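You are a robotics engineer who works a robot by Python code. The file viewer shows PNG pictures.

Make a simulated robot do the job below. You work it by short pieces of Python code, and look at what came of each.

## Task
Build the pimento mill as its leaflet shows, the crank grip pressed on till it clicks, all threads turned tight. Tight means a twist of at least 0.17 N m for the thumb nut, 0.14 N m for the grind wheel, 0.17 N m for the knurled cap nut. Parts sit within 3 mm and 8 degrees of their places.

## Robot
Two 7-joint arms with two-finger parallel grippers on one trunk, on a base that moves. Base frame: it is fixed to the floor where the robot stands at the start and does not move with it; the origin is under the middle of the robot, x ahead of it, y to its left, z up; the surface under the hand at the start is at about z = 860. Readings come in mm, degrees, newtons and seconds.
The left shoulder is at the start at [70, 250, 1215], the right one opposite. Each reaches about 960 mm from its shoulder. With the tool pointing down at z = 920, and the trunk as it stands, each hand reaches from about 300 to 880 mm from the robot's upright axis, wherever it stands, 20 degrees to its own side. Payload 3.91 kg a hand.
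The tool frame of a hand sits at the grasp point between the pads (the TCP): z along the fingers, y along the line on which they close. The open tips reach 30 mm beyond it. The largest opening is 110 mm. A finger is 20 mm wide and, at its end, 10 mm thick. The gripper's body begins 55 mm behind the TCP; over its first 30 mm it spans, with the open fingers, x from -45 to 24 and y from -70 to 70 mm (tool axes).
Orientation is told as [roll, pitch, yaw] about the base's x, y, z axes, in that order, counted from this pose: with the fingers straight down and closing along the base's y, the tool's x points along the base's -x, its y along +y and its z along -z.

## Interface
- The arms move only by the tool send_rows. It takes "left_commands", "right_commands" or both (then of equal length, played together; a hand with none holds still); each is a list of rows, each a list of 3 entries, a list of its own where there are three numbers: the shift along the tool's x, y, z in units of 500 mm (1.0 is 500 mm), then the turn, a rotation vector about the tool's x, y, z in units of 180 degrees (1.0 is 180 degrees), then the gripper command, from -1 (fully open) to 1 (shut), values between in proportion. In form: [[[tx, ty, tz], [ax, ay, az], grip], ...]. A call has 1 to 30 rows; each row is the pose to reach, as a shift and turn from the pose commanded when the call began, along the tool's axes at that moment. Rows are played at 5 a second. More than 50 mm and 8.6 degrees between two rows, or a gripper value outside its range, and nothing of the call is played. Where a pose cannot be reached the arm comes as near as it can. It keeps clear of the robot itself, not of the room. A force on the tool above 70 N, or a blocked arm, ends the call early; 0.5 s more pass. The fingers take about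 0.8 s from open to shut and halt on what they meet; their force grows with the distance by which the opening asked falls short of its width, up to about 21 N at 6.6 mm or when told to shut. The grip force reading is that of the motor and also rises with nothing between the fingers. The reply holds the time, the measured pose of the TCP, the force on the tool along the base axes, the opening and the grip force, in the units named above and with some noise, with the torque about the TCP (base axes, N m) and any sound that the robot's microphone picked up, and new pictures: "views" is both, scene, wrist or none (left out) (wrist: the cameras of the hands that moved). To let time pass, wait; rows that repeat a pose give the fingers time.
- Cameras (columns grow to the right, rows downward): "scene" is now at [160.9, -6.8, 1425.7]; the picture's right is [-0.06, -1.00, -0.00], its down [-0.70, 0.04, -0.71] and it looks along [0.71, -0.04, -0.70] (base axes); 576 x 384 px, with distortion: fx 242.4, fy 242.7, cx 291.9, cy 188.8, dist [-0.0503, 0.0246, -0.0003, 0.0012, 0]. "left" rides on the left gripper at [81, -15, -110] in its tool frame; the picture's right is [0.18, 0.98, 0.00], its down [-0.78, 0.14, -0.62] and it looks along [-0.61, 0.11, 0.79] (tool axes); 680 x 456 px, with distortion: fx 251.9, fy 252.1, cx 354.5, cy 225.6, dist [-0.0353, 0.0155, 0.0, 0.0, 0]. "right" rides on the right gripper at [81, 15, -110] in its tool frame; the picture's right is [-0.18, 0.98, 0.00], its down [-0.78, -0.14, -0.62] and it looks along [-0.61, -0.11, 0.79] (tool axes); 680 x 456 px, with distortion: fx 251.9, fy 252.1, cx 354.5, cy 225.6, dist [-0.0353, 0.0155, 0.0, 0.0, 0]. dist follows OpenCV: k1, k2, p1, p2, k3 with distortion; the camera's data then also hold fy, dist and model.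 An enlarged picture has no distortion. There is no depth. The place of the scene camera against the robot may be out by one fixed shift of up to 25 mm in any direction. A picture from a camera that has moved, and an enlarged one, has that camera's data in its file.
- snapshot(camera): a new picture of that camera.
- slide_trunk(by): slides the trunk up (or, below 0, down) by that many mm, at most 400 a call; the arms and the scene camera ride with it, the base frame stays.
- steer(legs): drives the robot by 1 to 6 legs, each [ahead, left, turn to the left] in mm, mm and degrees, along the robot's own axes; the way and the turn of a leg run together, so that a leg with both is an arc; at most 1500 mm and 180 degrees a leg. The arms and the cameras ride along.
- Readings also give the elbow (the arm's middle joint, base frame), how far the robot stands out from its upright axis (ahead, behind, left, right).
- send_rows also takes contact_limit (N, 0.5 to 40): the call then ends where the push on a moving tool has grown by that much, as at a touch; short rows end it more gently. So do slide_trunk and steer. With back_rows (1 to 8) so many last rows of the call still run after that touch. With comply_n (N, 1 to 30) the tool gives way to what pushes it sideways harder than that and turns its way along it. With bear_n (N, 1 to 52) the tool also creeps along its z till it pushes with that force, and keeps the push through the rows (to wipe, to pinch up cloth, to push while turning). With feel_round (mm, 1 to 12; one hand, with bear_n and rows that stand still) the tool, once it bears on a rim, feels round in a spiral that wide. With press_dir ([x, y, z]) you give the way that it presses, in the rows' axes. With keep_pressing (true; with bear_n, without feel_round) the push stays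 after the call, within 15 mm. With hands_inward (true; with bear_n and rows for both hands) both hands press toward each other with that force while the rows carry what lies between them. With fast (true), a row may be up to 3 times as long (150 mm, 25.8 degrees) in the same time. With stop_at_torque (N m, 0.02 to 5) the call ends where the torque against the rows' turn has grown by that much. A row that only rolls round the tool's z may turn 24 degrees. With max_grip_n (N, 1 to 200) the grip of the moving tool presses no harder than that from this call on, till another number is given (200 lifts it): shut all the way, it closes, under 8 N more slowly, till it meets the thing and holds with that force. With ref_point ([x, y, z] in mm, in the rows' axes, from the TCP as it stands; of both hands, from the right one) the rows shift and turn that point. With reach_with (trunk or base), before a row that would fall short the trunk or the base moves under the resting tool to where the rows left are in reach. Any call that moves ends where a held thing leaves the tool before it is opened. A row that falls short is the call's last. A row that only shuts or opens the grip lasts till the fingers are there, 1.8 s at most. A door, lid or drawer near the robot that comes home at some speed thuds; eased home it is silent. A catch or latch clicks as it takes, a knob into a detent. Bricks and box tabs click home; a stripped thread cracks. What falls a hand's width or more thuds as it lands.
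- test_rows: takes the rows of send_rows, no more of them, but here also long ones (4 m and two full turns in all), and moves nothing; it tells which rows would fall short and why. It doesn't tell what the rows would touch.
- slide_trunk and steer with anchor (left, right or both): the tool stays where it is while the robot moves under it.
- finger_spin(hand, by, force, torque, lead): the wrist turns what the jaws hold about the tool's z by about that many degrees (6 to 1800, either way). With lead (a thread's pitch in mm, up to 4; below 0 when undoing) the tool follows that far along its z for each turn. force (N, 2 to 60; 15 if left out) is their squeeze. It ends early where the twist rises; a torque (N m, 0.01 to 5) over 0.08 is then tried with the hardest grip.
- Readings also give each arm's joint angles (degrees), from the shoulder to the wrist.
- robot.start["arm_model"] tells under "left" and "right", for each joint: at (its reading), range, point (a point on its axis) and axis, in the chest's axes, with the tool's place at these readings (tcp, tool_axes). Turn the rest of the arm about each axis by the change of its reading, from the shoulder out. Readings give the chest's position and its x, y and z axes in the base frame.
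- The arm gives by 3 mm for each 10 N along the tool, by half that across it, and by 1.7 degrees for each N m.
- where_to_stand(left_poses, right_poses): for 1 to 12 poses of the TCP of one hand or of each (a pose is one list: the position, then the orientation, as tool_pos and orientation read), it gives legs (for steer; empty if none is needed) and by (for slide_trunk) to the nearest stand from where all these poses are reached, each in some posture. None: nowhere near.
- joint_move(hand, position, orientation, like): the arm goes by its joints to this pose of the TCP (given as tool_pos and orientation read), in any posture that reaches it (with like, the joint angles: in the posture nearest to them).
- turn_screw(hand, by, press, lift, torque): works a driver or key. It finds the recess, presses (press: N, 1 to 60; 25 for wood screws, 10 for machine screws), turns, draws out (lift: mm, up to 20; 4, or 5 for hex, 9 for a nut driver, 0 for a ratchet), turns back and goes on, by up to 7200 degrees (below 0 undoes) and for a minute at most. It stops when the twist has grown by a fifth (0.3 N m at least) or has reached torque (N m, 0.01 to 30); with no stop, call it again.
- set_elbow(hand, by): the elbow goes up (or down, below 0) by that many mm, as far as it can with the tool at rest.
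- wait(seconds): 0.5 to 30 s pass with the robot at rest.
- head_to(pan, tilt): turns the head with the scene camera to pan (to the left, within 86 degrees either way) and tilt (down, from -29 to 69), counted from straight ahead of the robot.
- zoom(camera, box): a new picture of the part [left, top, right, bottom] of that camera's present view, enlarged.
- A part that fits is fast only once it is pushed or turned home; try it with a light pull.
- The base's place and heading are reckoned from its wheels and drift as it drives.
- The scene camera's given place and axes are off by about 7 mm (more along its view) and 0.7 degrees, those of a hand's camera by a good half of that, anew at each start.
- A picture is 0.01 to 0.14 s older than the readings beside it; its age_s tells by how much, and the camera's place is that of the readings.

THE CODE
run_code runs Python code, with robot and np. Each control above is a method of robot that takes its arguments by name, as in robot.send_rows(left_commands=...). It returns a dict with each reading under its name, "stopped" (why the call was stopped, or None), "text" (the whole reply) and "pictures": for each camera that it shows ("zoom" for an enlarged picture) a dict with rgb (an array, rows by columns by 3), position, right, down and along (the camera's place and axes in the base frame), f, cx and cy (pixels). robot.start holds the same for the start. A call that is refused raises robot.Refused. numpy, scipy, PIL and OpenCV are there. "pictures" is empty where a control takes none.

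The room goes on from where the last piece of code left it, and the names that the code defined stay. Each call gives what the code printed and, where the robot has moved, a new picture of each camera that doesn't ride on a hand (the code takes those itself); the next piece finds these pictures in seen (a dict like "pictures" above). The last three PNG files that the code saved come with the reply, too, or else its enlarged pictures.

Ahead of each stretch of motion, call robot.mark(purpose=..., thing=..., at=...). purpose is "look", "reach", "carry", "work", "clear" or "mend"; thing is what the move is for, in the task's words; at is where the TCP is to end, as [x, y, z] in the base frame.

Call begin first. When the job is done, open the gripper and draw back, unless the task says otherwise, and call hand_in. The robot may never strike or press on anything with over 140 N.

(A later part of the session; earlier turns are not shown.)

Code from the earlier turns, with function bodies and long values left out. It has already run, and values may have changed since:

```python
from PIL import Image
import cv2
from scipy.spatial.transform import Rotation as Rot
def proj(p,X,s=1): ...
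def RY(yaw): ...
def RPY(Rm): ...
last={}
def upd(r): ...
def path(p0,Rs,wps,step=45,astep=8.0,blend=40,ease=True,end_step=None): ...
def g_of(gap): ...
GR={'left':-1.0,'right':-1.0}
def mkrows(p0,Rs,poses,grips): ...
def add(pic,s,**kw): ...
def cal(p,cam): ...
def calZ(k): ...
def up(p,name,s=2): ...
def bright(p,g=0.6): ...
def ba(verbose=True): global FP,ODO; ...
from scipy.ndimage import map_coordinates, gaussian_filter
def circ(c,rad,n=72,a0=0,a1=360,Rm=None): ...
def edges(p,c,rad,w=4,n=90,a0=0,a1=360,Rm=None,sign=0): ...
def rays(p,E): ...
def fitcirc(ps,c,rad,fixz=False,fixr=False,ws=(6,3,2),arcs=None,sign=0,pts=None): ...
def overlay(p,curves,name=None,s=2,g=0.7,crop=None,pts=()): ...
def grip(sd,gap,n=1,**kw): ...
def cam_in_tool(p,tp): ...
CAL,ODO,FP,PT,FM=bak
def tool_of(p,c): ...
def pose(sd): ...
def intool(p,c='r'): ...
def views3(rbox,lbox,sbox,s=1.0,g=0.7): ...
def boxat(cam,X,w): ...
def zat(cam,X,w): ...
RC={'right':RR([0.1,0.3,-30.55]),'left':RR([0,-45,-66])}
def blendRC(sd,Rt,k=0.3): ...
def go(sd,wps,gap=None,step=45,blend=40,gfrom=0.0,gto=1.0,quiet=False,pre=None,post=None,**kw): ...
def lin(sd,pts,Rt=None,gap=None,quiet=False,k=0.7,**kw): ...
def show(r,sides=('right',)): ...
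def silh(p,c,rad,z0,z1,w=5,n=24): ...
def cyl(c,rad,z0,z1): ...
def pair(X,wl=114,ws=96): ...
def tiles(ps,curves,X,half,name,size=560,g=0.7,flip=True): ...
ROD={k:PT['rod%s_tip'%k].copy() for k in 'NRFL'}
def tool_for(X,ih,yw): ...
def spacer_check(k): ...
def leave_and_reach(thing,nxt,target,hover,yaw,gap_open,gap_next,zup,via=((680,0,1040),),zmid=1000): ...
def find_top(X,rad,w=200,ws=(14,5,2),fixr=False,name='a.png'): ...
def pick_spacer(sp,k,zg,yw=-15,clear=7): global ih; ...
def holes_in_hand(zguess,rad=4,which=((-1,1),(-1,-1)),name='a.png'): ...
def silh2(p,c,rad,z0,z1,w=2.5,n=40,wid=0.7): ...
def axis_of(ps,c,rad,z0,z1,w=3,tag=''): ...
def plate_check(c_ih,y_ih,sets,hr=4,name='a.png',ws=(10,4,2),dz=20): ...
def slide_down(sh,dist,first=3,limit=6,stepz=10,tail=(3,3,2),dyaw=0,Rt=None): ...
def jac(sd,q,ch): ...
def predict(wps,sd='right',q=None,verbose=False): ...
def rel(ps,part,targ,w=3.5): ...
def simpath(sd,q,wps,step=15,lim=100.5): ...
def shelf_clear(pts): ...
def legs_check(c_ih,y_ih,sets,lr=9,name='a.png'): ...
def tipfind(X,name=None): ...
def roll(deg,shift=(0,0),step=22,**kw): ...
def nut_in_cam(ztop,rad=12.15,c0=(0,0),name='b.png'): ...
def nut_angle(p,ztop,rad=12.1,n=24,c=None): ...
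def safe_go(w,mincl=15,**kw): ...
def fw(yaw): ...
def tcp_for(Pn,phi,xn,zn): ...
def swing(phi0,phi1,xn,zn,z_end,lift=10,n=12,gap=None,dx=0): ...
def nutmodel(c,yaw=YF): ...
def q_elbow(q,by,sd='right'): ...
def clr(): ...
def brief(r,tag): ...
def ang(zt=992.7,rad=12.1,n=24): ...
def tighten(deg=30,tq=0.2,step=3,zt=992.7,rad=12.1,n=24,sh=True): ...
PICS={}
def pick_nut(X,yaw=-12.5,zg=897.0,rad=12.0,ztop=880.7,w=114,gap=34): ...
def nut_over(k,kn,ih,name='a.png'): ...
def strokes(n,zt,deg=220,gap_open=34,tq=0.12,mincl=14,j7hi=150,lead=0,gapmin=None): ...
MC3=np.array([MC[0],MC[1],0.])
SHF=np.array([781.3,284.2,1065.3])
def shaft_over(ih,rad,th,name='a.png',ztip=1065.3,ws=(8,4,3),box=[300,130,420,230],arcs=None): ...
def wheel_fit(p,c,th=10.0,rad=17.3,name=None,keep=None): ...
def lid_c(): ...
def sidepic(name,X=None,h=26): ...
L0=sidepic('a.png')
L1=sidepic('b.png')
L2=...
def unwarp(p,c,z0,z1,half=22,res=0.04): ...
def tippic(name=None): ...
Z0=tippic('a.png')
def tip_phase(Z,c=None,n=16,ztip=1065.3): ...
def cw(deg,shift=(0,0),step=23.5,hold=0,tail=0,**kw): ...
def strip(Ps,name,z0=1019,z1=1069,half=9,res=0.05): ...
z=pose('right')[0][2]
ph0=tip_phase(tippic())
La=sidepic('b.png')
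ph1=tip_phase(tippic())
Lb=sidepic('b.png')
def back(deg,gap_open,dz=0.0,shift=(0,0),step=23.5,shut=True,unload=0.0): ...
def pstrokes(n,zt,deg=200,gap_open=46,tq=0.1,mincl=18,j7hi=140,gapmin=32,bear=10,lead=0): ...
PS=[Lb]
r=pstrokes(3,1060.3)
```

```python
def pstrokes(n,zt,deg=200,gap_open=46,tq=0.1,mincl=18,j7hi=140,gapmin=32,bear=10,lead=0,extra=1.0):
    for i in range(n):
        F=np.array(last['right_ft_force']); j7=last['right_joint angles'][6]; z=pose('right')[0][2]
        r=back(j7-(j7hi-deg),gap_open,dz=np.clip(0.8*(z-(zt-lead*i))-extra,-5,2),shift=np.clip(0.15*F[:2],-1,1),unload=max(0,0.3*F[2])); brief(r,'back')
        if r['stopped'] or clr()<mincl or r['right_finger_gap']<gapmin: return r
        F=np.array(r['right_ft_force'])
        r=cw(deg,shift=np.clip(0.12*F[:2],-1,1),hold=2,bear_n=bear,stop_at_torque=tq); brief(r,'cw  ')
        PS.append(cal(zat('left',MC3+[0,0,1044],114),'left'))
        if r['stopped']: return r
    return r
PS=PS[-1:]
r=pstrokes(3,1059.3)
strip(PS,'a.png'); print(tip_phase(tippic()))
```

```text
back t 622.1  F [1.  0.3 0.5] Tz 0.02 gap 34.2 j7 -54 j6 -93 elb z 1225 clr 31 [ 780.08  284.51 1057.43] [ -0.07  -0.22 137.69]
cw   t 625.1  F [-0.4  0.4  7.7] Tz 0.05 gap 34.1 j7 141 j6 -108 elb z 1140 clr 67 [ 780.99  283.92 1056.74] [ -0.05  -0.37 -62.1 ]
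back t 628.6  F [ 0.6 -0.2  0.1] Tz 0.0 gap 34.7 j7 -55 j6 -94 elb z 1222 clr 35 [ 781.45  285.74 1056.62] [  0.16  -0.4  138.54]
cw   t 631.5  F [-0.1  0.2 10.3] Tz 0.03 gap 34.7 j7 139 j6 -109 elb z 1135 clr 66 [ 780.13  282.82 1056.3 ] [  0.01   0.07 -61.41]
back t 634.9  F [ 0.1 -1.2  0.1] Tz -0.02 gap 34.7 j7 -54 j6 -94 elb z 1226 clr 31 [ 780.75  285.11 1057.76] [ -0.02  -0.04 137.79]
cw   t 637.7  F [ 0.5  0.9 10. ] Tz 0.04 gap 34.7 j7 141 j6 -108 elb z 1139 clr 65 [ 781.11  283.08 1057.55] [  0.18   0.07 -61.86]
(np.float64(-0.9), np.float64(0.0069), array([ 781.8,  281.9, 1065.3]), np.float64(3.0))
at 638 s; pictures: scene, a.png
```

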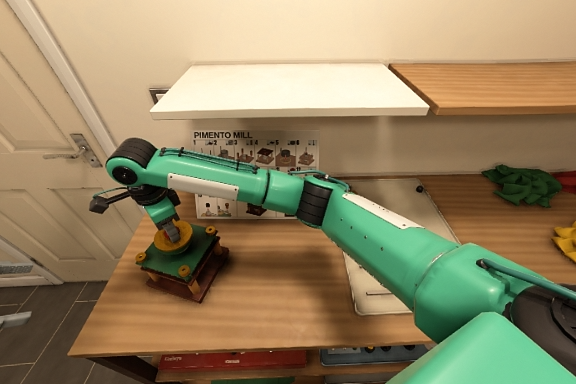

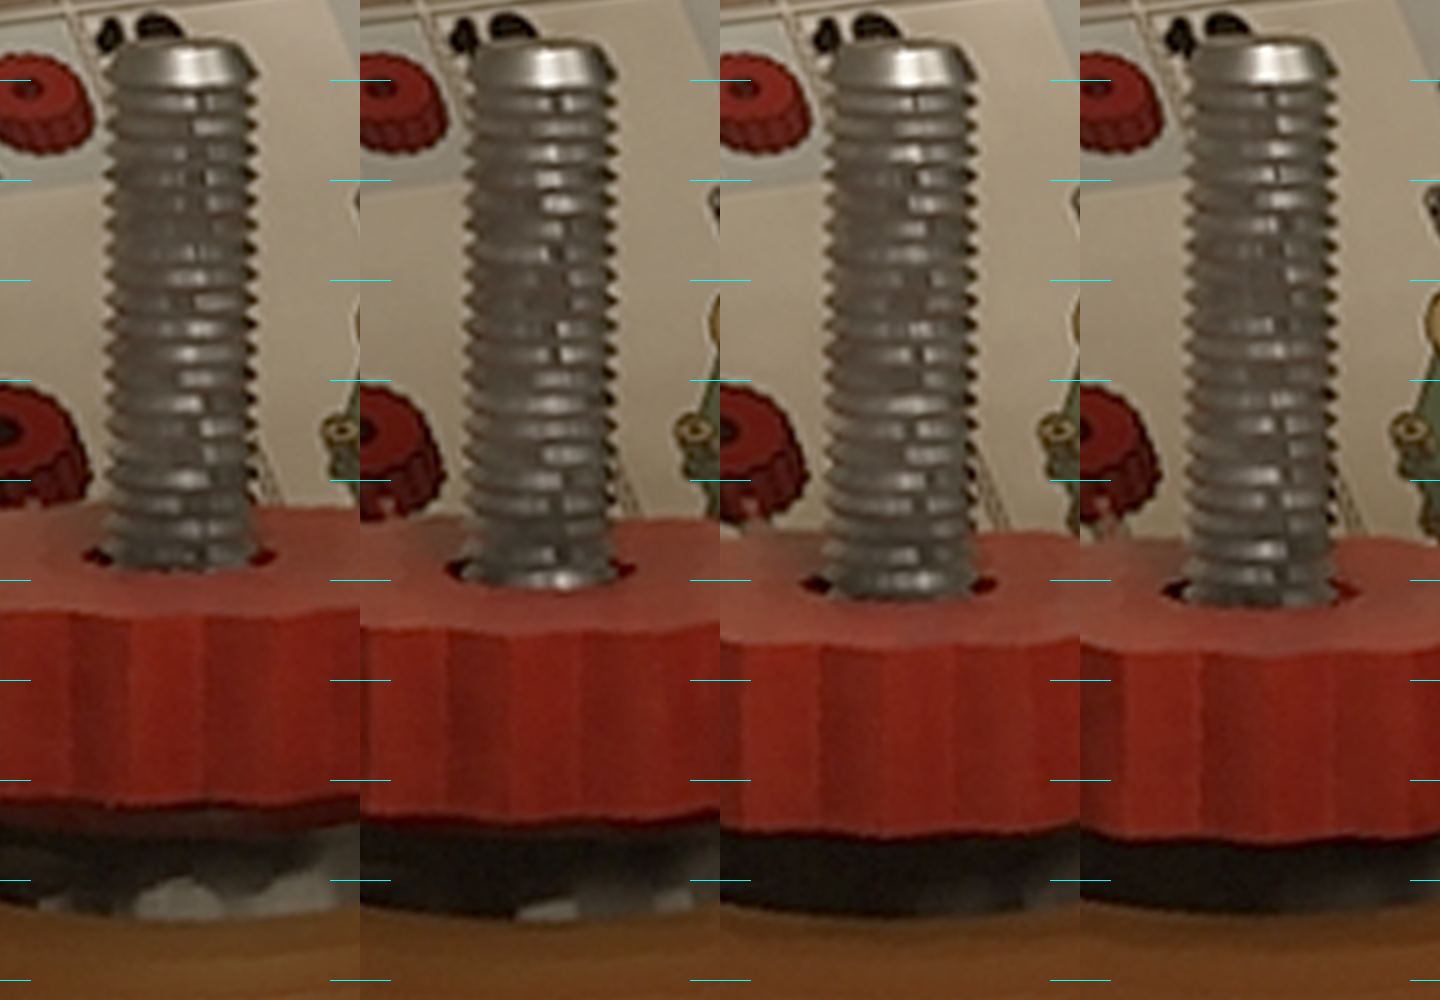

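```python
def wheel_drop(P_,res=0.02):
    ob,lat,q=silh2(P_,SHF,4,1050,1062,4); im=unwarp(P_,SHF+ob*lat,1030,1069,half=9,res=res).astype(float)
    W=im.shape[1]; zs=1069-np.arange(im.shape[0])*res
    red=(im[...,0]-im[...,1]); col=red[:,W//2-60:W//2+60].mean(1); k=np.where((zs<1048)&(zs>1034))[0]; lo,hi=col[k[:50]].mean(),col[k[-150:]].mean()
    zw=zs[k][np.argmax(col[k]>(lo+hi)/2)]           # near edge of the wheel's hole
    br=gaussian_filter(im.sum(2)[:,W//2-20:W//2+60].mean(1),2); k2=np.where((zs<1066)&(zs>1063.5))[0]; zt=zs[k2][np.argmin(np.gradient(br)[k2])]   # lower edge of the bright chamfer
    return round(zt-zw,2)
print([wheel_drop(P_) for P_ in [L0,L1,L2,La,Lb]+PS])
S=cal(zat('scene',PT['hub'],48),'scene'); Lh=cal(zat('left',PT['hub'],60),'left')
tiles([S,Lh],[],PT['hub'],18,'a.png',size=600,g=0.6)
```

```text
[np.float64(21.46), np.float64(21.58), np.float64(21.7), np.float64(21.72), np.float64(22.28), np.float64(24.5), np.float64(25.22), np.float64(25.9), np.float64(26.34)]
at 638 s; pictures: a.png
```

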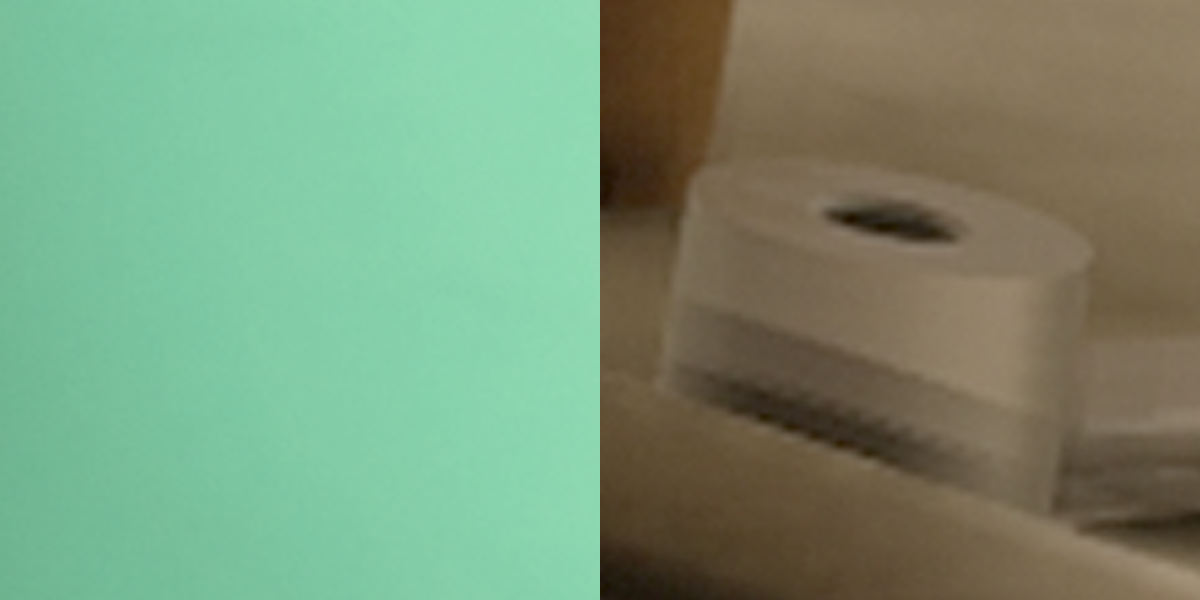

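```python
AX=np.array([781.2,284.3,0.])
def RSIDE(psi,up=1,pitch=0):
    z=fw(psi)*np.cos(np.radians(pitch))+np.array([0,0,-np.sin(np.radians(pitch))]); x=np.cross([0,0,up*1.],fw(psi)); return np.stack([x,np.cross(z,x),z],1)
pl,Rl=pose('left'); print(pl,RPY(Rl),np.round(last['left_joint angles']),last['left_elbow'],GR['left'])
for psi in (-66,-50,-35):
    for up in (1,-1):
        w=[(AX-60*fw(psi)+[0,0,1081],RSIDE(psi,up))]
        o=simpath('left',last['left_joint angles'],w); ps=path(pl,RC['left'],w,step=45)
        t=robot.test_rows(left_commands=mkrows(pl,RC['left'],ps,[1.0]*len(ps)))['text']
        print(psi,up,np.round(o[-1][0]),'elbow',np.round(o[-1][1][2][3]),len(ps),t[:200].replace('\n',' | '))
```

```text
[ 666.65  537.15 1086.92] [  0.06 -45.13 -65.9 ] [ 67.  68. -71. 101. 119. -62. -60.] [246.8, 743.1, 1227.6] -1.0
-66 1 [  37.   37.  -43.   94.  131.  -46. -167.] elbow [ 331.  629. 1035.] 15 every row is in reach
-66 -1 [ 54.  46. -70.  94. 162. -36.  -8.] elbow [ 351.  680. 1122.] 15 every row is in reach
-50 1 [  31.   41.  -44.  107.  116.  -23. -154.] elbow [ 293.  641. 1029.] 14 every row is in reach
-50 -1 [ 47.  49. -67. 107. 162. -13. -11.] elbow [ 317.  687. 1106.] 16 every row is in reach
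-35 1 [ 33.  44. -53. 116.  16.  -9. -54.] elbow [ 286.  655. 1044.] 14 every row is in reach
-35 -1 [ 40.  47. -63. 116. 159.  10. -13.] elbow [ 301.  675. 1078.] 17 every row is in reach
at 638 s; pictures: scene
```

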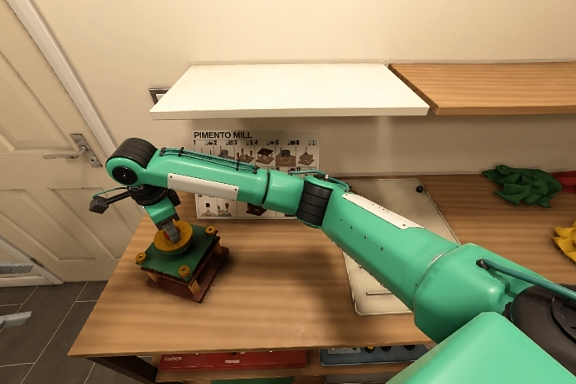

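```python
F=np.array(last['right_ft_force']); tp,tR=pose('right'); y=RPY(tR)[2]
robot.mark(purpose='work',thing='red grind wheel',at=[781.2,284.3,1058])
r=back(134-y,48,dz=np.clip(0.8*(tp[2]-1058.5)-1,-4,2),shift=np.clip(0.15*F[:2],-1,1),unload=max(0,0.3*F[2]),shut=False); brief(r,'back')
PSI=-66; RL=RSIDE(PSI,-1); PRE=AX-62*fw(PSI)+[0,0,1082]
robot.mark(purpose='reach',thing='shaft (hold it still by pressing on its tip)',at=[float(v) for v in AX-22*fw(PSI)+[0,0,1075.5]])
r=go('left',[(AX-130*fw(PSI)+[0,0,1090],RL),(PRE,None)],gap=0,gto=0.5,blend=30,step=35)
p=robot.snapshot(camera='left')['pictures']['left']; Image.fromarray(p['rgb']).save('a.png')
p=robot.snapshot(camera='right')['pictures']['right']; Image.fromarray(p['rgb']).save('b.png')
S=cal(zat('scene',AX+[0,0,1070],120),'scene'); Image.fromarray(bright(S,0.7)).save('c.png')
```

```text
back t 640.6  F [-0.6 -0.5  0.2] Tz -0.01 gap 47.9 j7 -50 j6 -94 elb z 1225 clr 35 [ 781.97  284.38 1059.  ] [  0.47  -0.08 133.49]
t 645.1 stopped: 
  left [ 755.1  339.6 1079.3] F [-0.4  0.  -0.2] T [-0.02  0.02 -0.03] gap 0.0 14.5 q [ 40  41 -50  96 139 -42   8] elb [ 330  653 1060]
  >> stops so far: 1
   rows 17 true [ 754.4   340.16 1079.65] [-89.87   0.21  24.19] err [-1.59 -0.78 -2.35]
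at 645 s; pictures: scene, a.png, b.png, c.png
```

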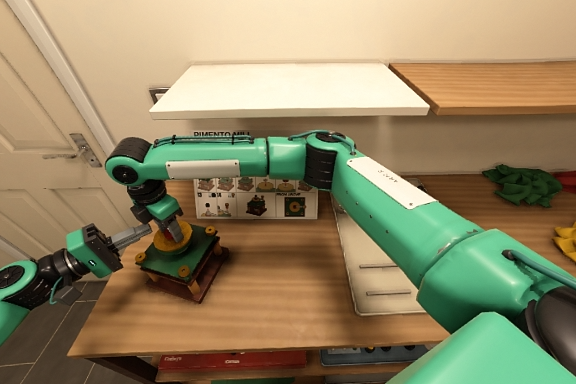

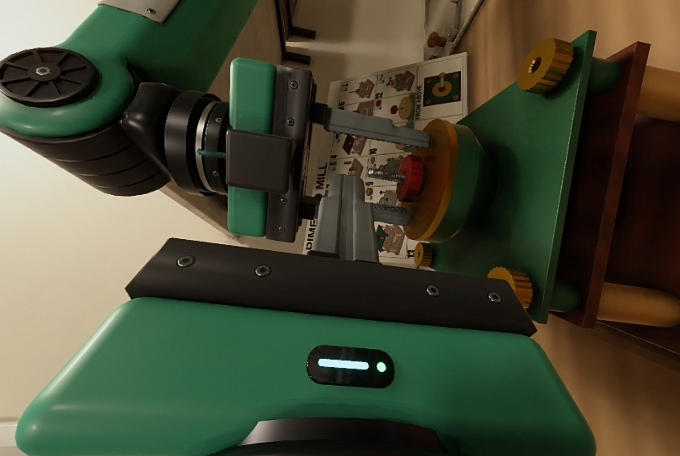

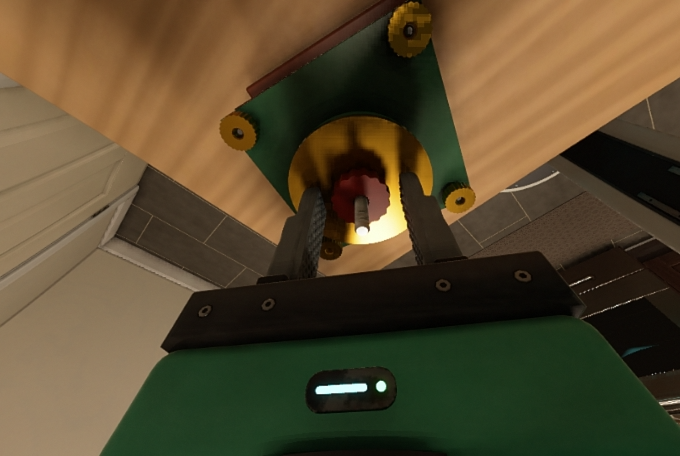

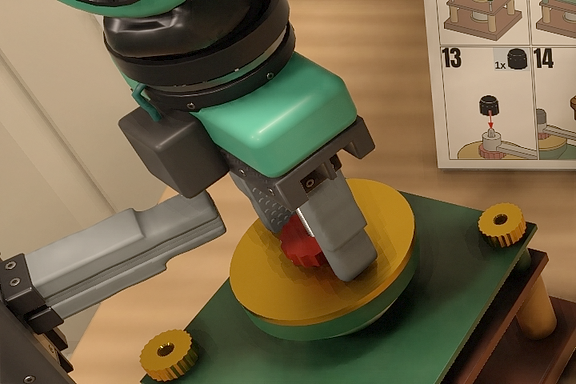

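```python
pl,Rl=pose('left')
Lz=cal(zat('left',AX+[0,0,1050],170),'left')
ob,lat,q=silh2(Lz,AX,4,1048,1062,5); print('shaft lateral',ob,lat,q)
out={}
for k in 'NRL':
    X=ROD[k]*[1,1,0]+[0,0,992.7]; p2=cal(zat('left',X,114),'left')
    try: f2=fitcirc([p2],X,12.1,fixz=True,ws=(20,8,4,3)); print(k,f2,f2[0]-X)
    except Exception as e: print(k,e)
l=fitcirc([Lz],AX+[0,0,1024],46,fixz=False,fixr=True,ws=(12,6,3)); print('lid',l)
def fingerbox(p,Rm,gap=0):
    P=[]
    for sy in(-1,1):
        for x in(-10,10):
            for z in np.linspace(10,30,8): P.append([x,sy*(gap/2+10),z])
            for z in np.linspace(-40,10,12): P.append([x,sy*(gap/2+14),z])
        for x in np.linspace(-10,10,8): P.append([x,sy*(gap/2+10),30])
    return p+np.array(P)@Rm.T
cv_=[circ(AX+[0,0,1065.3],3,n=16),circ(*l[:2]),fingerbox(pl,Rl),circ(AX+[0,0,1024],46)]
tiles([Lz],cv_,AX+[0,0,1055],55,'a.png',size=900,flip=False)
im=Image.open('a.png').rotate(-90); im.save('a.png')
tiles([S],cv_,AX-25*fw(PSI)+[0,0,1070],55,'b.png',size=700)
```

```text
shaft lateral -1.1631789141439637 [0.65 0.76 0.  ] 2.3767900637980297
N (array([695.17, 265.76, 992.7 ]), np.float64(11.743965462683763), 0.153, 86) [-0.41  2.41  0.  ]
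R (array([801.49, 199.57, 992.7 ]), np.float64(13.526752865650405), 0.144, 29) [-0.46 -0.52  0.  ]
L (array([754.9 , 368.62, 992.7 ]), np.float64(10.706971678020933), 0.185, 35) [-4.23 -1.26  0.  ]
lid (array([ 777.21,  286.58, 1024.52]), np.float64(46.0), 0.182, 37)
at 645 s; pictures: a.png, b.png
```

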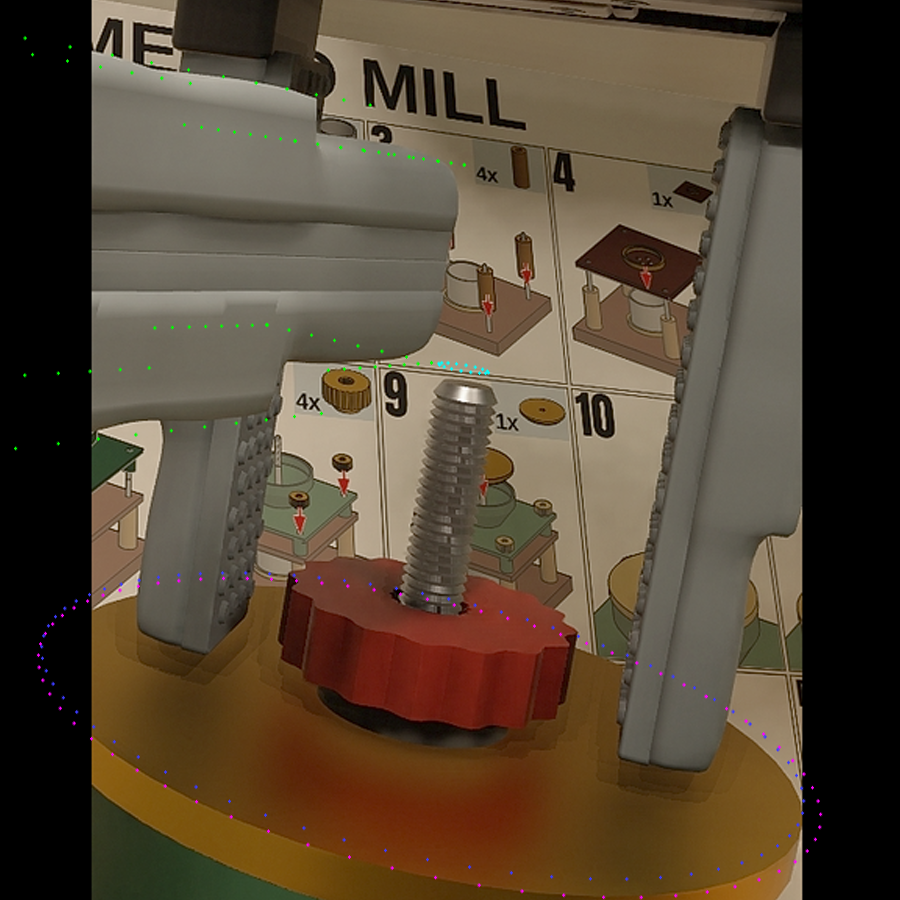

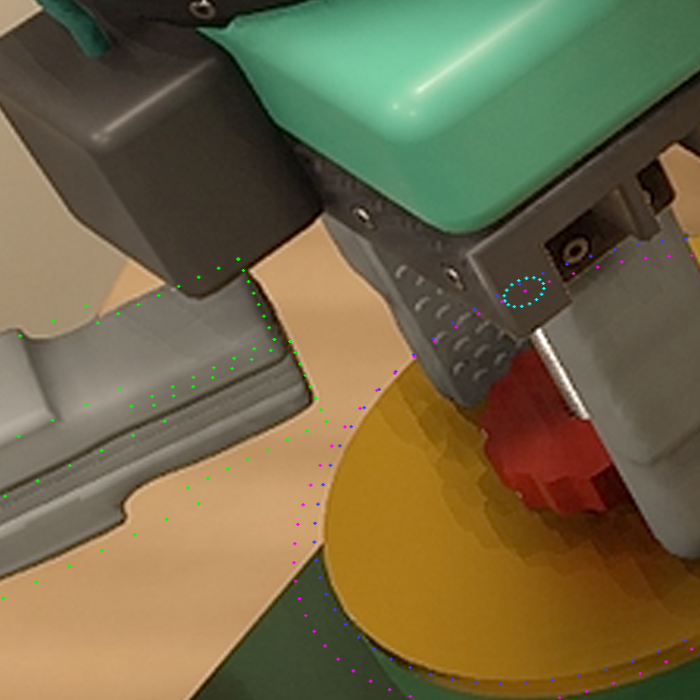

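```python
T=AX-21*fw(PSI)+[0,0,1079]
r=lin('left',[pl+(T-pl)*u for u in (0.15,0.35,0.55,0.72,0.85,0.95,1.0)],Rt=RL,contact_limit=4)
pl,Rl=pose('left')
Lz=cal(zat('left',AX+[0,0,1055],150),'left'); ob,lat,q=silh2(Lz,AX,4,1044,1058,5); print('shaft lateral',ob,lat,q)
cv_=[circ(AX+[0,0,1065.3],3,n=16),fingerbox(pl,Rl)]
tiles([Lz],cv_,AX+[0,0,1060],36,'a.png',size=700,flip=False); Image.open('a.png').rotate(-90).save('a.png')
Z=cal(zat('right',AX+[0,0,1068],130),'right'); overlay(Z,cv_,'b.png',s=1.2)
```

```text
t 647.2 stopped: 
  left [ 773.4  302.8 1079.1] F [0.3 0.  0.4] T [ 0.02 -0.01  0.  ] gap 0.0 14.9 q [ 42  37 -52  94 136 -39   9] elb [ 357  629 1050]
  >> stops so far: 1
   true [ 771.74  303.98 1079.34] [-90.3   -0.11  24.04]
shaft lateral -0.08682941911098492 [0.57 0.82 0.  ] 5.4375612747857724
at 647 s; pictures: scene, a.png, b.png
```

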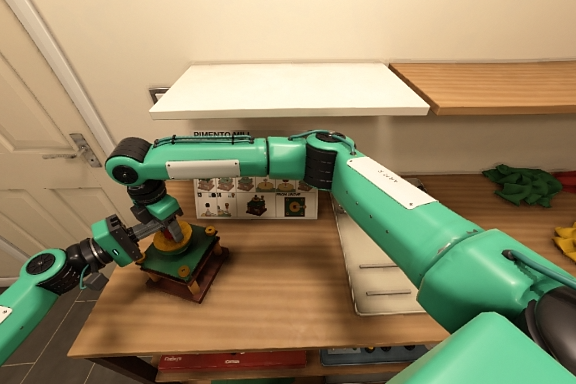

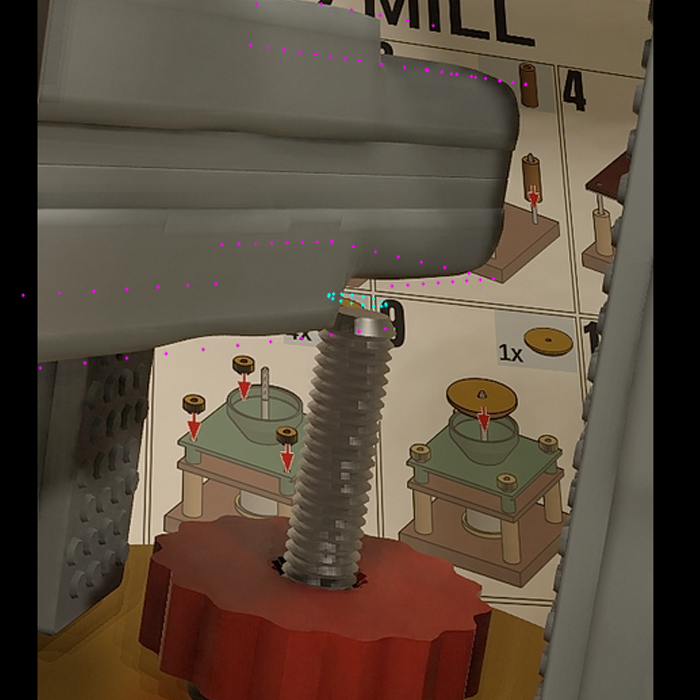

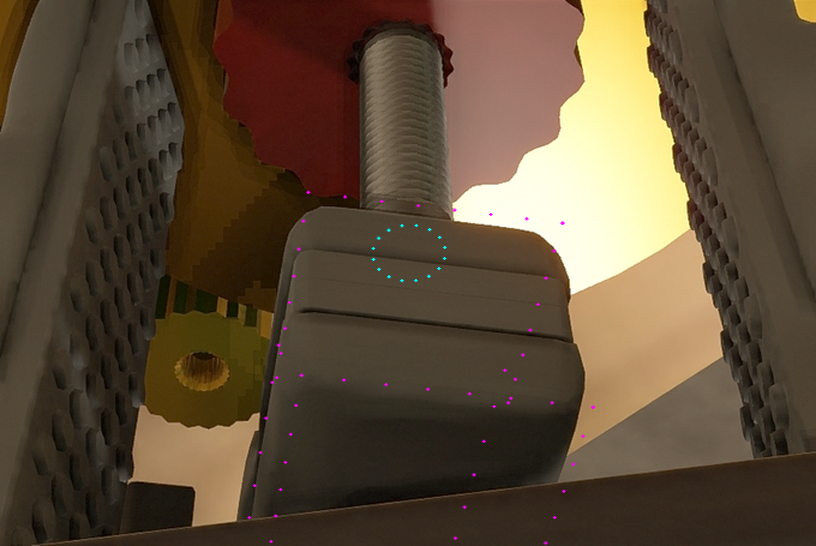

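```python
robot.mark(purpose='work',thing='shaft (hold it still by pressing on its tip)',at=[float(pl[0]),float(pl[1]),1074.5])
r=lin('left',[pl-[0,0,z] for z in (2,4,5.5,7,8.5)],contact_limit=5)
r=upd(robot.send_rows(left_commands=[[[0,0,0],[0,0,0],GR['left']]]*8,bear_n=50,press_dir=[0,1,0],keep_pressing=True)); show(r,('left','right'))
pl,Rl=pose('left'); print(pl,RPY(Rl))
Lz=cal(zat('left',AX+[0,0,1050],150),'left'); tiles([Lz],[],AX+[0,0,1052],36,'a.png',size=700,flip=False); Image.open('a.png').rotate(-90).save('a.png')
Z=cal(zat('right',AX+[0,0,1055],160),'right'); overlay(Z,[],'b.png',s=1.2)
```

```text
t 648.5 stopped: 
  left [ 773.8  302.5 1072.8] F [-0.6 -0.4  4.1] T [-0.07 -0.03  0.02] gap 0.0 14.4 q [ 41  36 -52  93 136 -40   8] elb [ 358  626 1049]
  >> stops so far: 1
   true [ 773.5   304.8  1072.45] [-90.5   -0.21  23.97]
t 650.4 stopped: 
  left [ 773.1  302.6 1071.4] F [-1.5  2.4 50.5] T [-0.88 -0.37 -0.02] gap 0.0 14.5 q [ 40  34 -49  92 138 -42   5] elb [ 358  614 1039]
  right [ 779.1  283.4 1055.9] F [ 0.6 -0.5  0.5] T [-0.03  0.05 -0.02] gap 47.9 0.0 q [ 80  11 -82  80  80 -94 -50] elb [ 716  -82 1224]
  >> stops so far: 1
[ 772.65  303.56 1072.83] [-92.83  -0.83  23.96]
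at 650 s; pictures: scene, a.png, b.png
```

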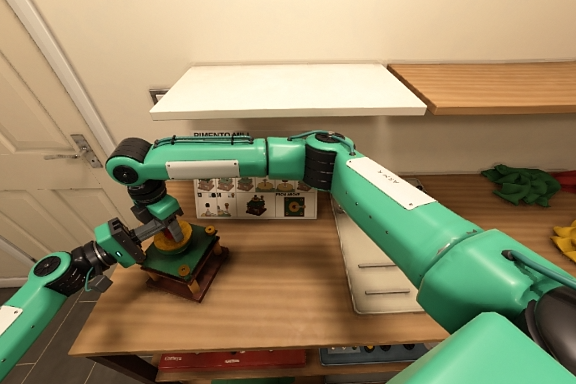

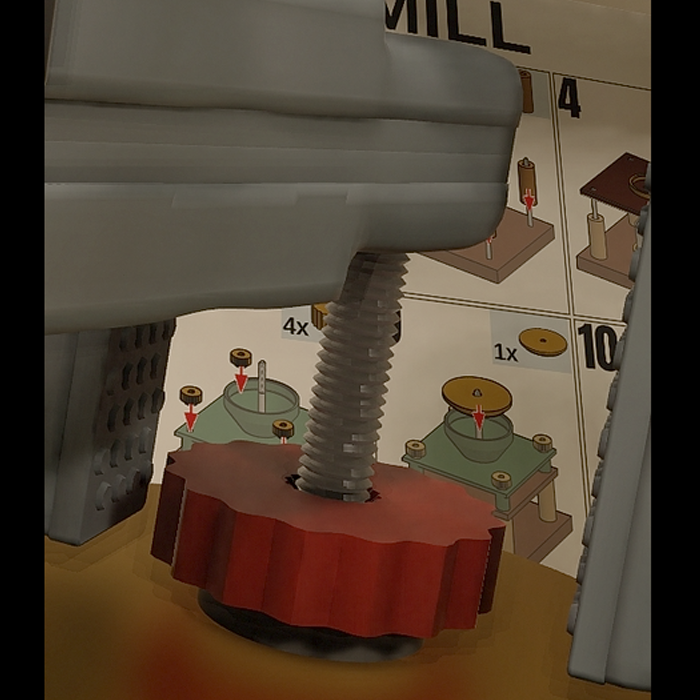

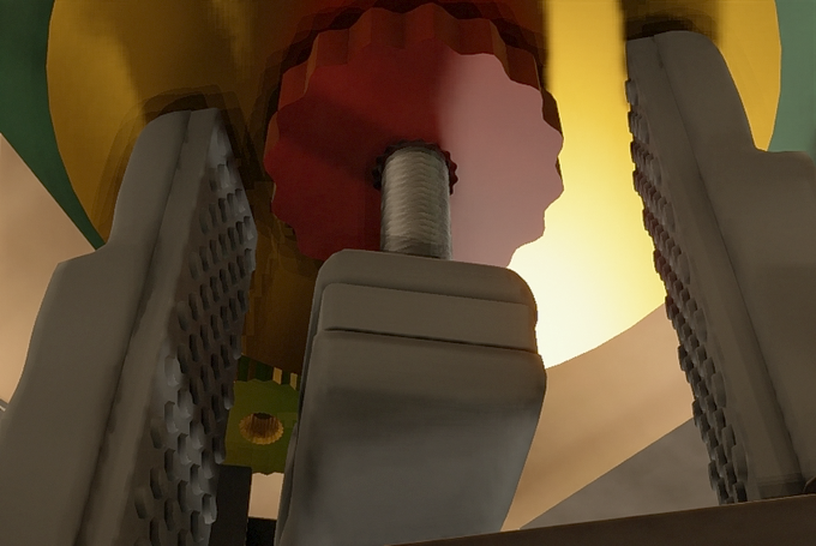

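```python
robot.mark(purpose='work',thing='red grind wheel',at=[781.2,284.3,1058])
r=grip('right',None); show(r,('left',))
def shaftpic(): 
    return cal(zat('right',AX+[0,0,1048],56),'right'),cal(zat('left',AX+[0,0,1048],76),'left')
SP0=shaftpic(); F=np.array(r['right_ft_force'])
r=cw(18,shift=np.clip(0.12*F[:2],-1,1),step=4.5,tail=1); brief(r,'cw'); show(r,('left',))
SP1=shaftpic()
Image.fromarray(np.vstack([np.hstack([bright(a,0.6) for a in S_]) for S_ in(SP0,SP1)])).save('a.png')
```

```text
t 651.4 stopped: 
  right [ 780.1  283.9 1055.6] F [ 1.8  3.7 -0.2] T [ 0.01 -0.08 -0.03] gap 33.9 20.9 q [ 80  11 -82  80  80 -94 -50] elb [ 717  -82 1225]
  >> stops so far: 1
t 651.4 stopped: 
  left [ 773.1  302.6 1071.4] F [-2.5  0.8 49.4] T [-0.9  -0.4  -0.02] gap 0.0 13.8 q [ 40  34 -49  92 138 -41   5] elb [ 358  614 1039]
  >> stops so far: 1
cw t 652.5  F [4.7 1.9 0.5] Tz 0.27 gap 33.9 j7 -33 j6 -95 elb z 1219 clr 42 [ 781.44  283.57 1058.21] [  0.    -0.08 115.83]
t 652.5 stopped: 
  left [ 773.1  302.6 1071.4] F [-3.2  2.1 49.4] T [-0.89 -0.35 -0.05] gap 0.0 14.4 q [ 40  34 -49  92 138 -42   5] elb [ 357  614 1037]
  >> stops so far: 1
at 652 s; pictures: scene, a.png
```

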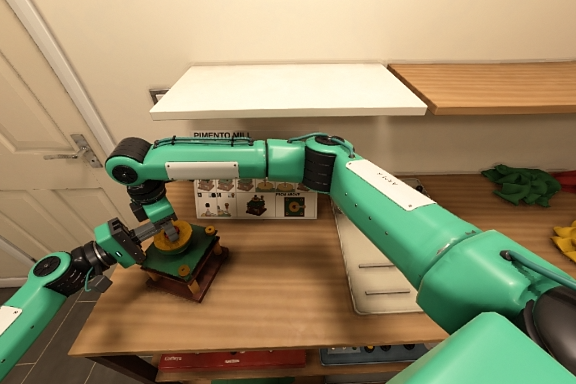

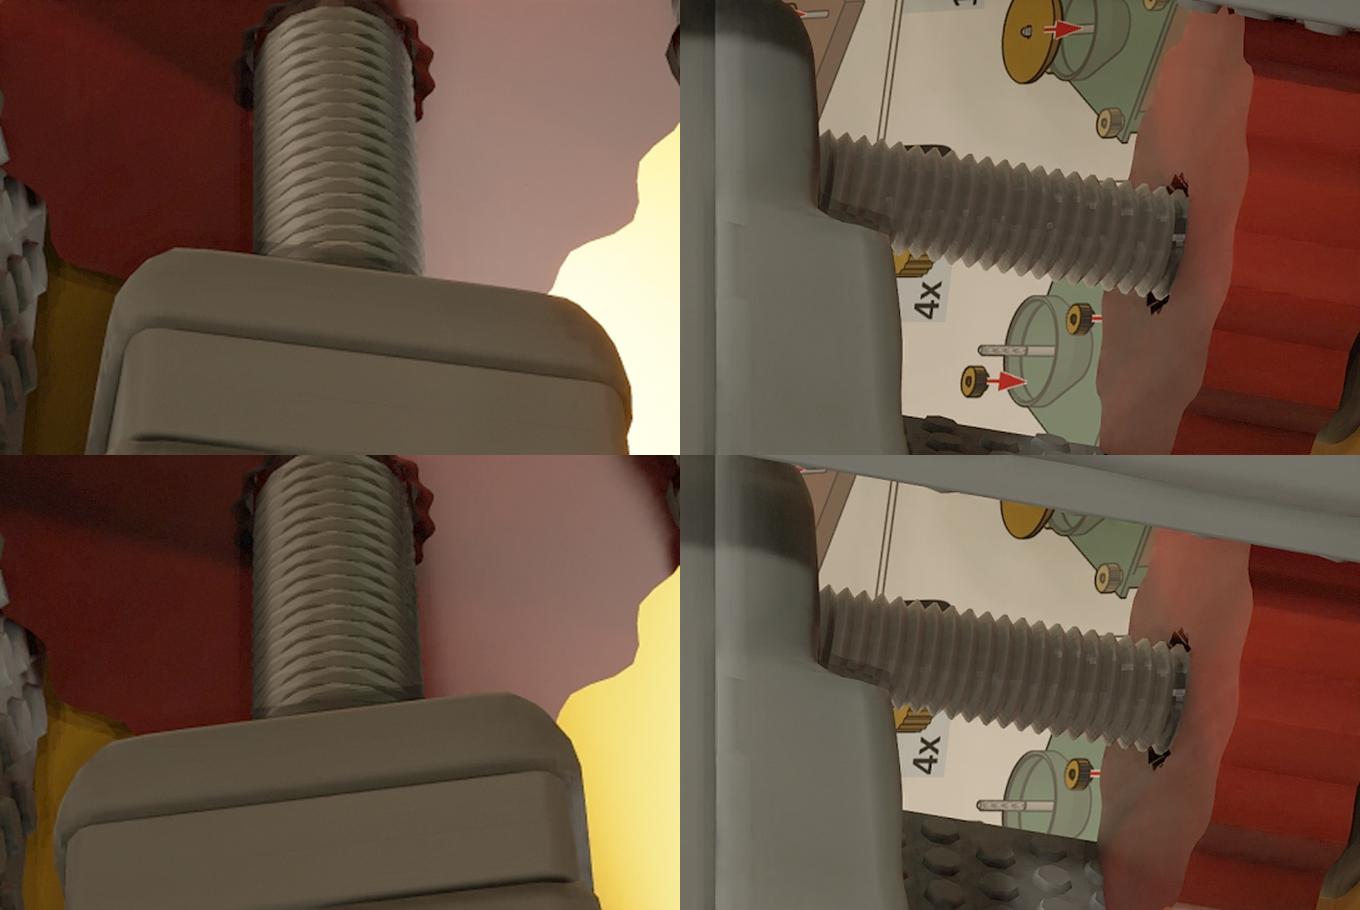

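```python
def facets(Z,z0=1042,z1=1056):
    ob,lat,q=silh2(Z,AX,4,z0,z1,4); c=AX+ob*lat; o=Z['position']; a0=np.degrees(np.arctan2(o[1]-c[1],o[0]-c[0]))
    A_=np.arange(-60,60,0.25); zs=np.arange(z0,z1,0.03)
    X=c+3.7*np.stack([np.cos(np.radians(a0+A_)),np.sin(np.radians(a0+A_)),0*A_],1)[None]+zs[:,None,None]*np.array([0,0,1.])
    U=proj(Z,X.reshape(-1,3)).reshape(len(zs),len(A_),2).astype(np.float32); im=cv2.remap(Z['rgb'],U[...,0],U[...,1],cv2.INTER_CUBIC).astype(float).mean(2)
    return im,a0+A_
ims=[]
for Z in (SP0[0],SP1[0],SP0[1],SP1[1]):
    im,A_=facets(Z); d=np.abs(gaussian_filter(im,(1,4),order=(0,2))).mean(0); d=d-gaussian_filter(d,45); w_=np.hanning(len(d)); z=(d*w_*np.exp(1j*np.radians(A_)*16)).sum()/w_.sum()
    print('view %.0f facet phase %.1f strength %.2f'%(A_.mean(),np.degrees(np.angle(z))/16,abs(z)/d.std()))
    im=im/gaussian_filter(im,30); ims.append(np.clip((im-0.7)/0.6,0,1)*255)
Image.fromarray(np.vstack([np.hstack(ims[::2]),np.hstack(ims[1::2])]).astype(np.uint8)).save('a.png')
r=upd(robot.wait(seconds=0.5)); show(r,('left','right'))
```

```text
view -54 facet phase 1.6 strength 0.21
view -72 facet phase 1.3 strength 0.18
view 145 facet phase 1.7 strength 0.10
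view 145 facet phase -1.3 strength 0.10
t 653.0 stopped: 
  left [ 773.1  302.6 1071.5] F [-1.6  1.9 49.2] T [-0.91 -0.35 -0.07] gap 0.0 14.7 q [ 40  34 -49  92 138 -42   5] elb [ 357  614 1037]
  right [ 780.4  284.2 1055.6] F [4.9 1.2 0.3] T [-0.02  0.09  0.25] gap 33.9 20.8 q [ 79  11 -81  80  78 -95 -33] elb [ 716  -82 1219]
  >> stops so far: 1
at 653 s; pictures: scene, a.png
```

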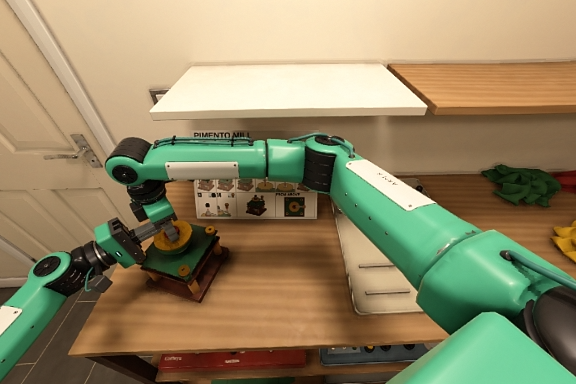

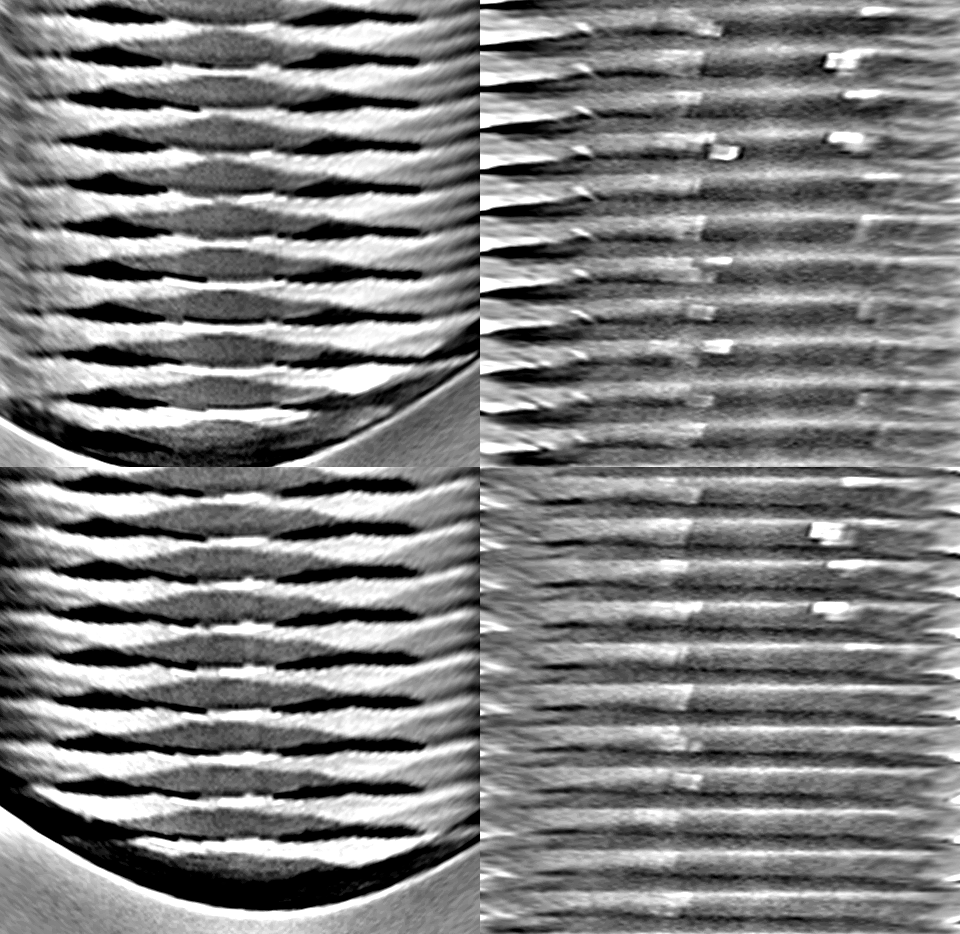

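```python
robot.mark(purpose='clear',thing='red grind wheel',at=[781.2,284.3,1058]); r=grip('right',48)
pl,Rl=pose('left'); LB=AX-140*fw(PSI)+[0,0,1082]
robot.mark(purpose='clear',thing='shaft',at=[float(v) for v in LB])
RC['left']=RL; bk=-fw(PSI)
r=lin('left',[pl+[0,0,6],pl+[0,0,13],pl+[0,0,18]+4*bk]+[pl+[0,0,19]+d*bk for d in(20,48,78,103,116,119)],gap=40); RC['left']=pose('left')[1]
tp,tR=pose('right'); y=RPY(tR)[2]; XH=PT['hub'].copy()
b=-fw(y)
w=[((tp[0],tp[1],1103),None),((735,225,1103),RY(108)),((715,130,1050),RY(95)),((790,-100,975),RY(75)),((XH[0],XH[1],955),RY(65.4)),((XH[0],XH[1],932),None)]
q,cl=predict(w)
Lz=cal(zat('left',AX+[0,0,1045],130),'left'); tiles([Lz],[],AX+[0,0,1045],45,'a.png',size=700,flip=False); Image.open('a.png').rotate(-90).save('a.png')
```

```text
t 655.2 stopped: 
  right [ 782.2  285.8 1053.4] F [-0.3  0.2 -0.1] T [ 0.02 -0.02  0.  ] gap 48.0 0.1 q [ 79  10 -81  79  78 -95 -33] elb [ 716  -81 1221]
  >> stops so far: 1
t 657.8 stopped: 
  left [ 725.1  413.1 1067.8] F [0.6 0.4 1.5] T [ 0.03 -0.03 -0.02] gap 40.2 0.1 q [ 34  47 -42  94 143 -51   4] elb [ 283  666 1061]
  >> stops so far: 1
   true [ 725.05  413.17 1067.55] [-90.11  -0.02  23.82]
end q [ 63.  65. -77.  86.  79. -77. -29.] elbow [ 581. -427. 1208.] min shelf clearance 18 at [ 743.  230. 1100.] elbow there [ 722. -135. 1231.] min elbow z 1197
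at 658 s; pictures: scene, a.png
```

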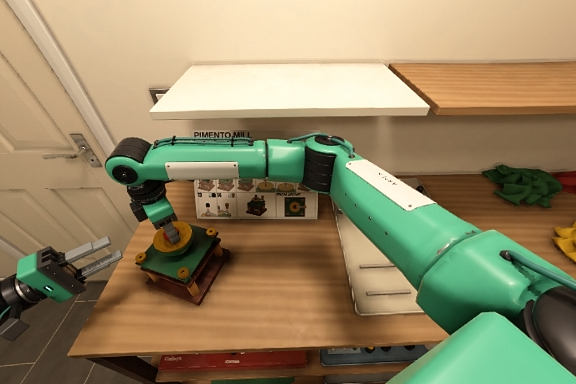

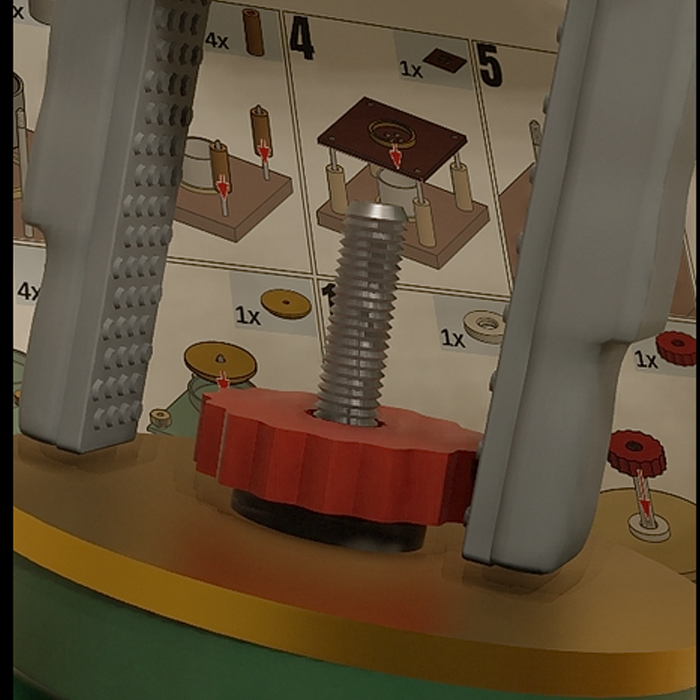

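```python
def nutcheck(keys='NRLF',cam='right'):
    for k in keys:
        X=ROD[k]*[1,1,0]+[0,0,992.7]
        try:
            p2=cal(zat(cam,X,114 if cam!='scene' else 60),cam); f2=fitcirc([p2],X,12.1,fixz=True,ws=(20,8,4,3))
            if abs(f2[1]-12.1)<0.4 and f2[3]>60: print(k,np.round(f2[0]-X,1),round(f2[1],2))
        except Exception as e: pass
nutcheck(); print('scene'); nutcheck(cam='scene'); l,A=lid_c(); print(l); print(tip_phase(tippic('a.png')))
```

```text
N [-2.1  1.5  0. ] 12.08
L [-0.1 -0.6  0. ] 12.15
F [-1.9 -2.8  0. ] 12.07
scene
N [-3.3  0.1  0. ] 12.14
L [-0.9 -1.9  0. ] 12.11
(array([ 779.02,  284.97, 1024.  ]), np.float64(45.86125027691969), 0.067, 78)
(np.float64(3.6), np.float64(0.0112), array([ 779.4,  286.2, 1065.3]), np.float64(2.97))
at 658 s; pictures: a.png
```

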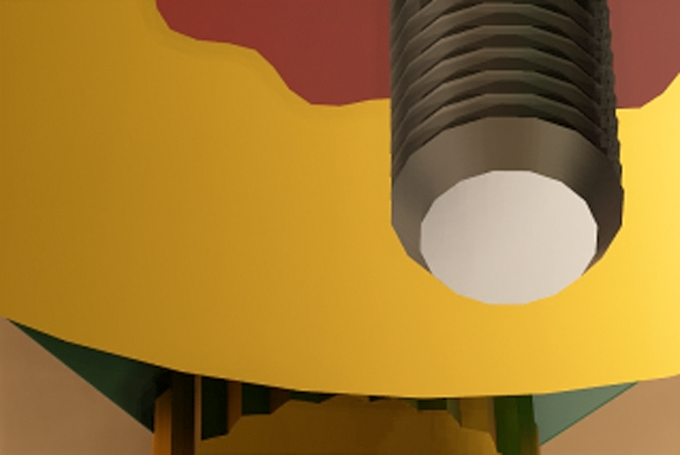

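```python
AX=np.array([779.2,285.3,0.]); SHF=AX+[0,0,1065.3]; YM=-32.0
for k,d in zip('NRLF',[(-2.1,1.5),(-3.9,-0.7),(-0.1,-0.6),(-1.9,-2.8)]): ROD[k]=ROD[k]+[d[0],d[1],0]
tp,tR=pose('right'); y=RPY(tR)[2]; b=-fw(y)
w=[((tp[0],tp[1],1076),None),(tp*[1,1,0]+32*b+[0,0,1077],None),((770,190,1058),RY(105)),((750,90,1020),RY(92)),((810,-120,968),RY(72)),((XH[0],XH[1],952),RY(65.4)),((XH[0],XH[1],932),None)]
q,cl=predict(w)
if cl>15:
    robot.mark(purpose='reach',thing='crank',at=[float(XH[0]),float(XH[1]),897])
    r=go('right',w,gap=40,gfrom=0.4,blend=12)
    p=robot.snapshot(camera='right')['pictures']['right']; Image.fromarray(p['rgb']).save('b.png')
    A=cal(zat('right',XH,100),'right'); f=fitcirc([A],XH,12,fixz=True,ws=(20,8,4,3)); print(f)
    S=cal(zat('scene',XH,60),'scene')
    tiles([A,S],[circ(*f[:2]),circ(f[0]*[1,1,0]+[0,0,865.3],f[1])],f[0],26,'a.png',size=650,g=0.6)
```

```text
end q [ 63.  65. -77.  86.  79. -77. -29.] elbow [ 581. -427. 1209.] min shelf clearance 25 at [ 790.  238. 1071.] elbow there [ 721. -123. 1224.] min elbow z 1193
t 662.1 stopped: 
  right [ 873.9 -230.7  931.1] F [ 0.1 -0.4  0.2] T [-0.01  0.03  0.03] gap 40.6 0.1 q [ 62  67 -77  89  79 -77 -28] elb [ 574 -436 1212]
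  >> stops so far: 1
   rows 16 true [ 874.38 -231.75  933.7 ] [ 0.07 -0.01 65.37] err [-6.66 -3.17  1.7 ]
(array([ 881.56, -228.17,  883.58]), np.float64(12.03431737577291), 0.025, 87)
at 662 s; pictures: scene, b.png, a.png
```

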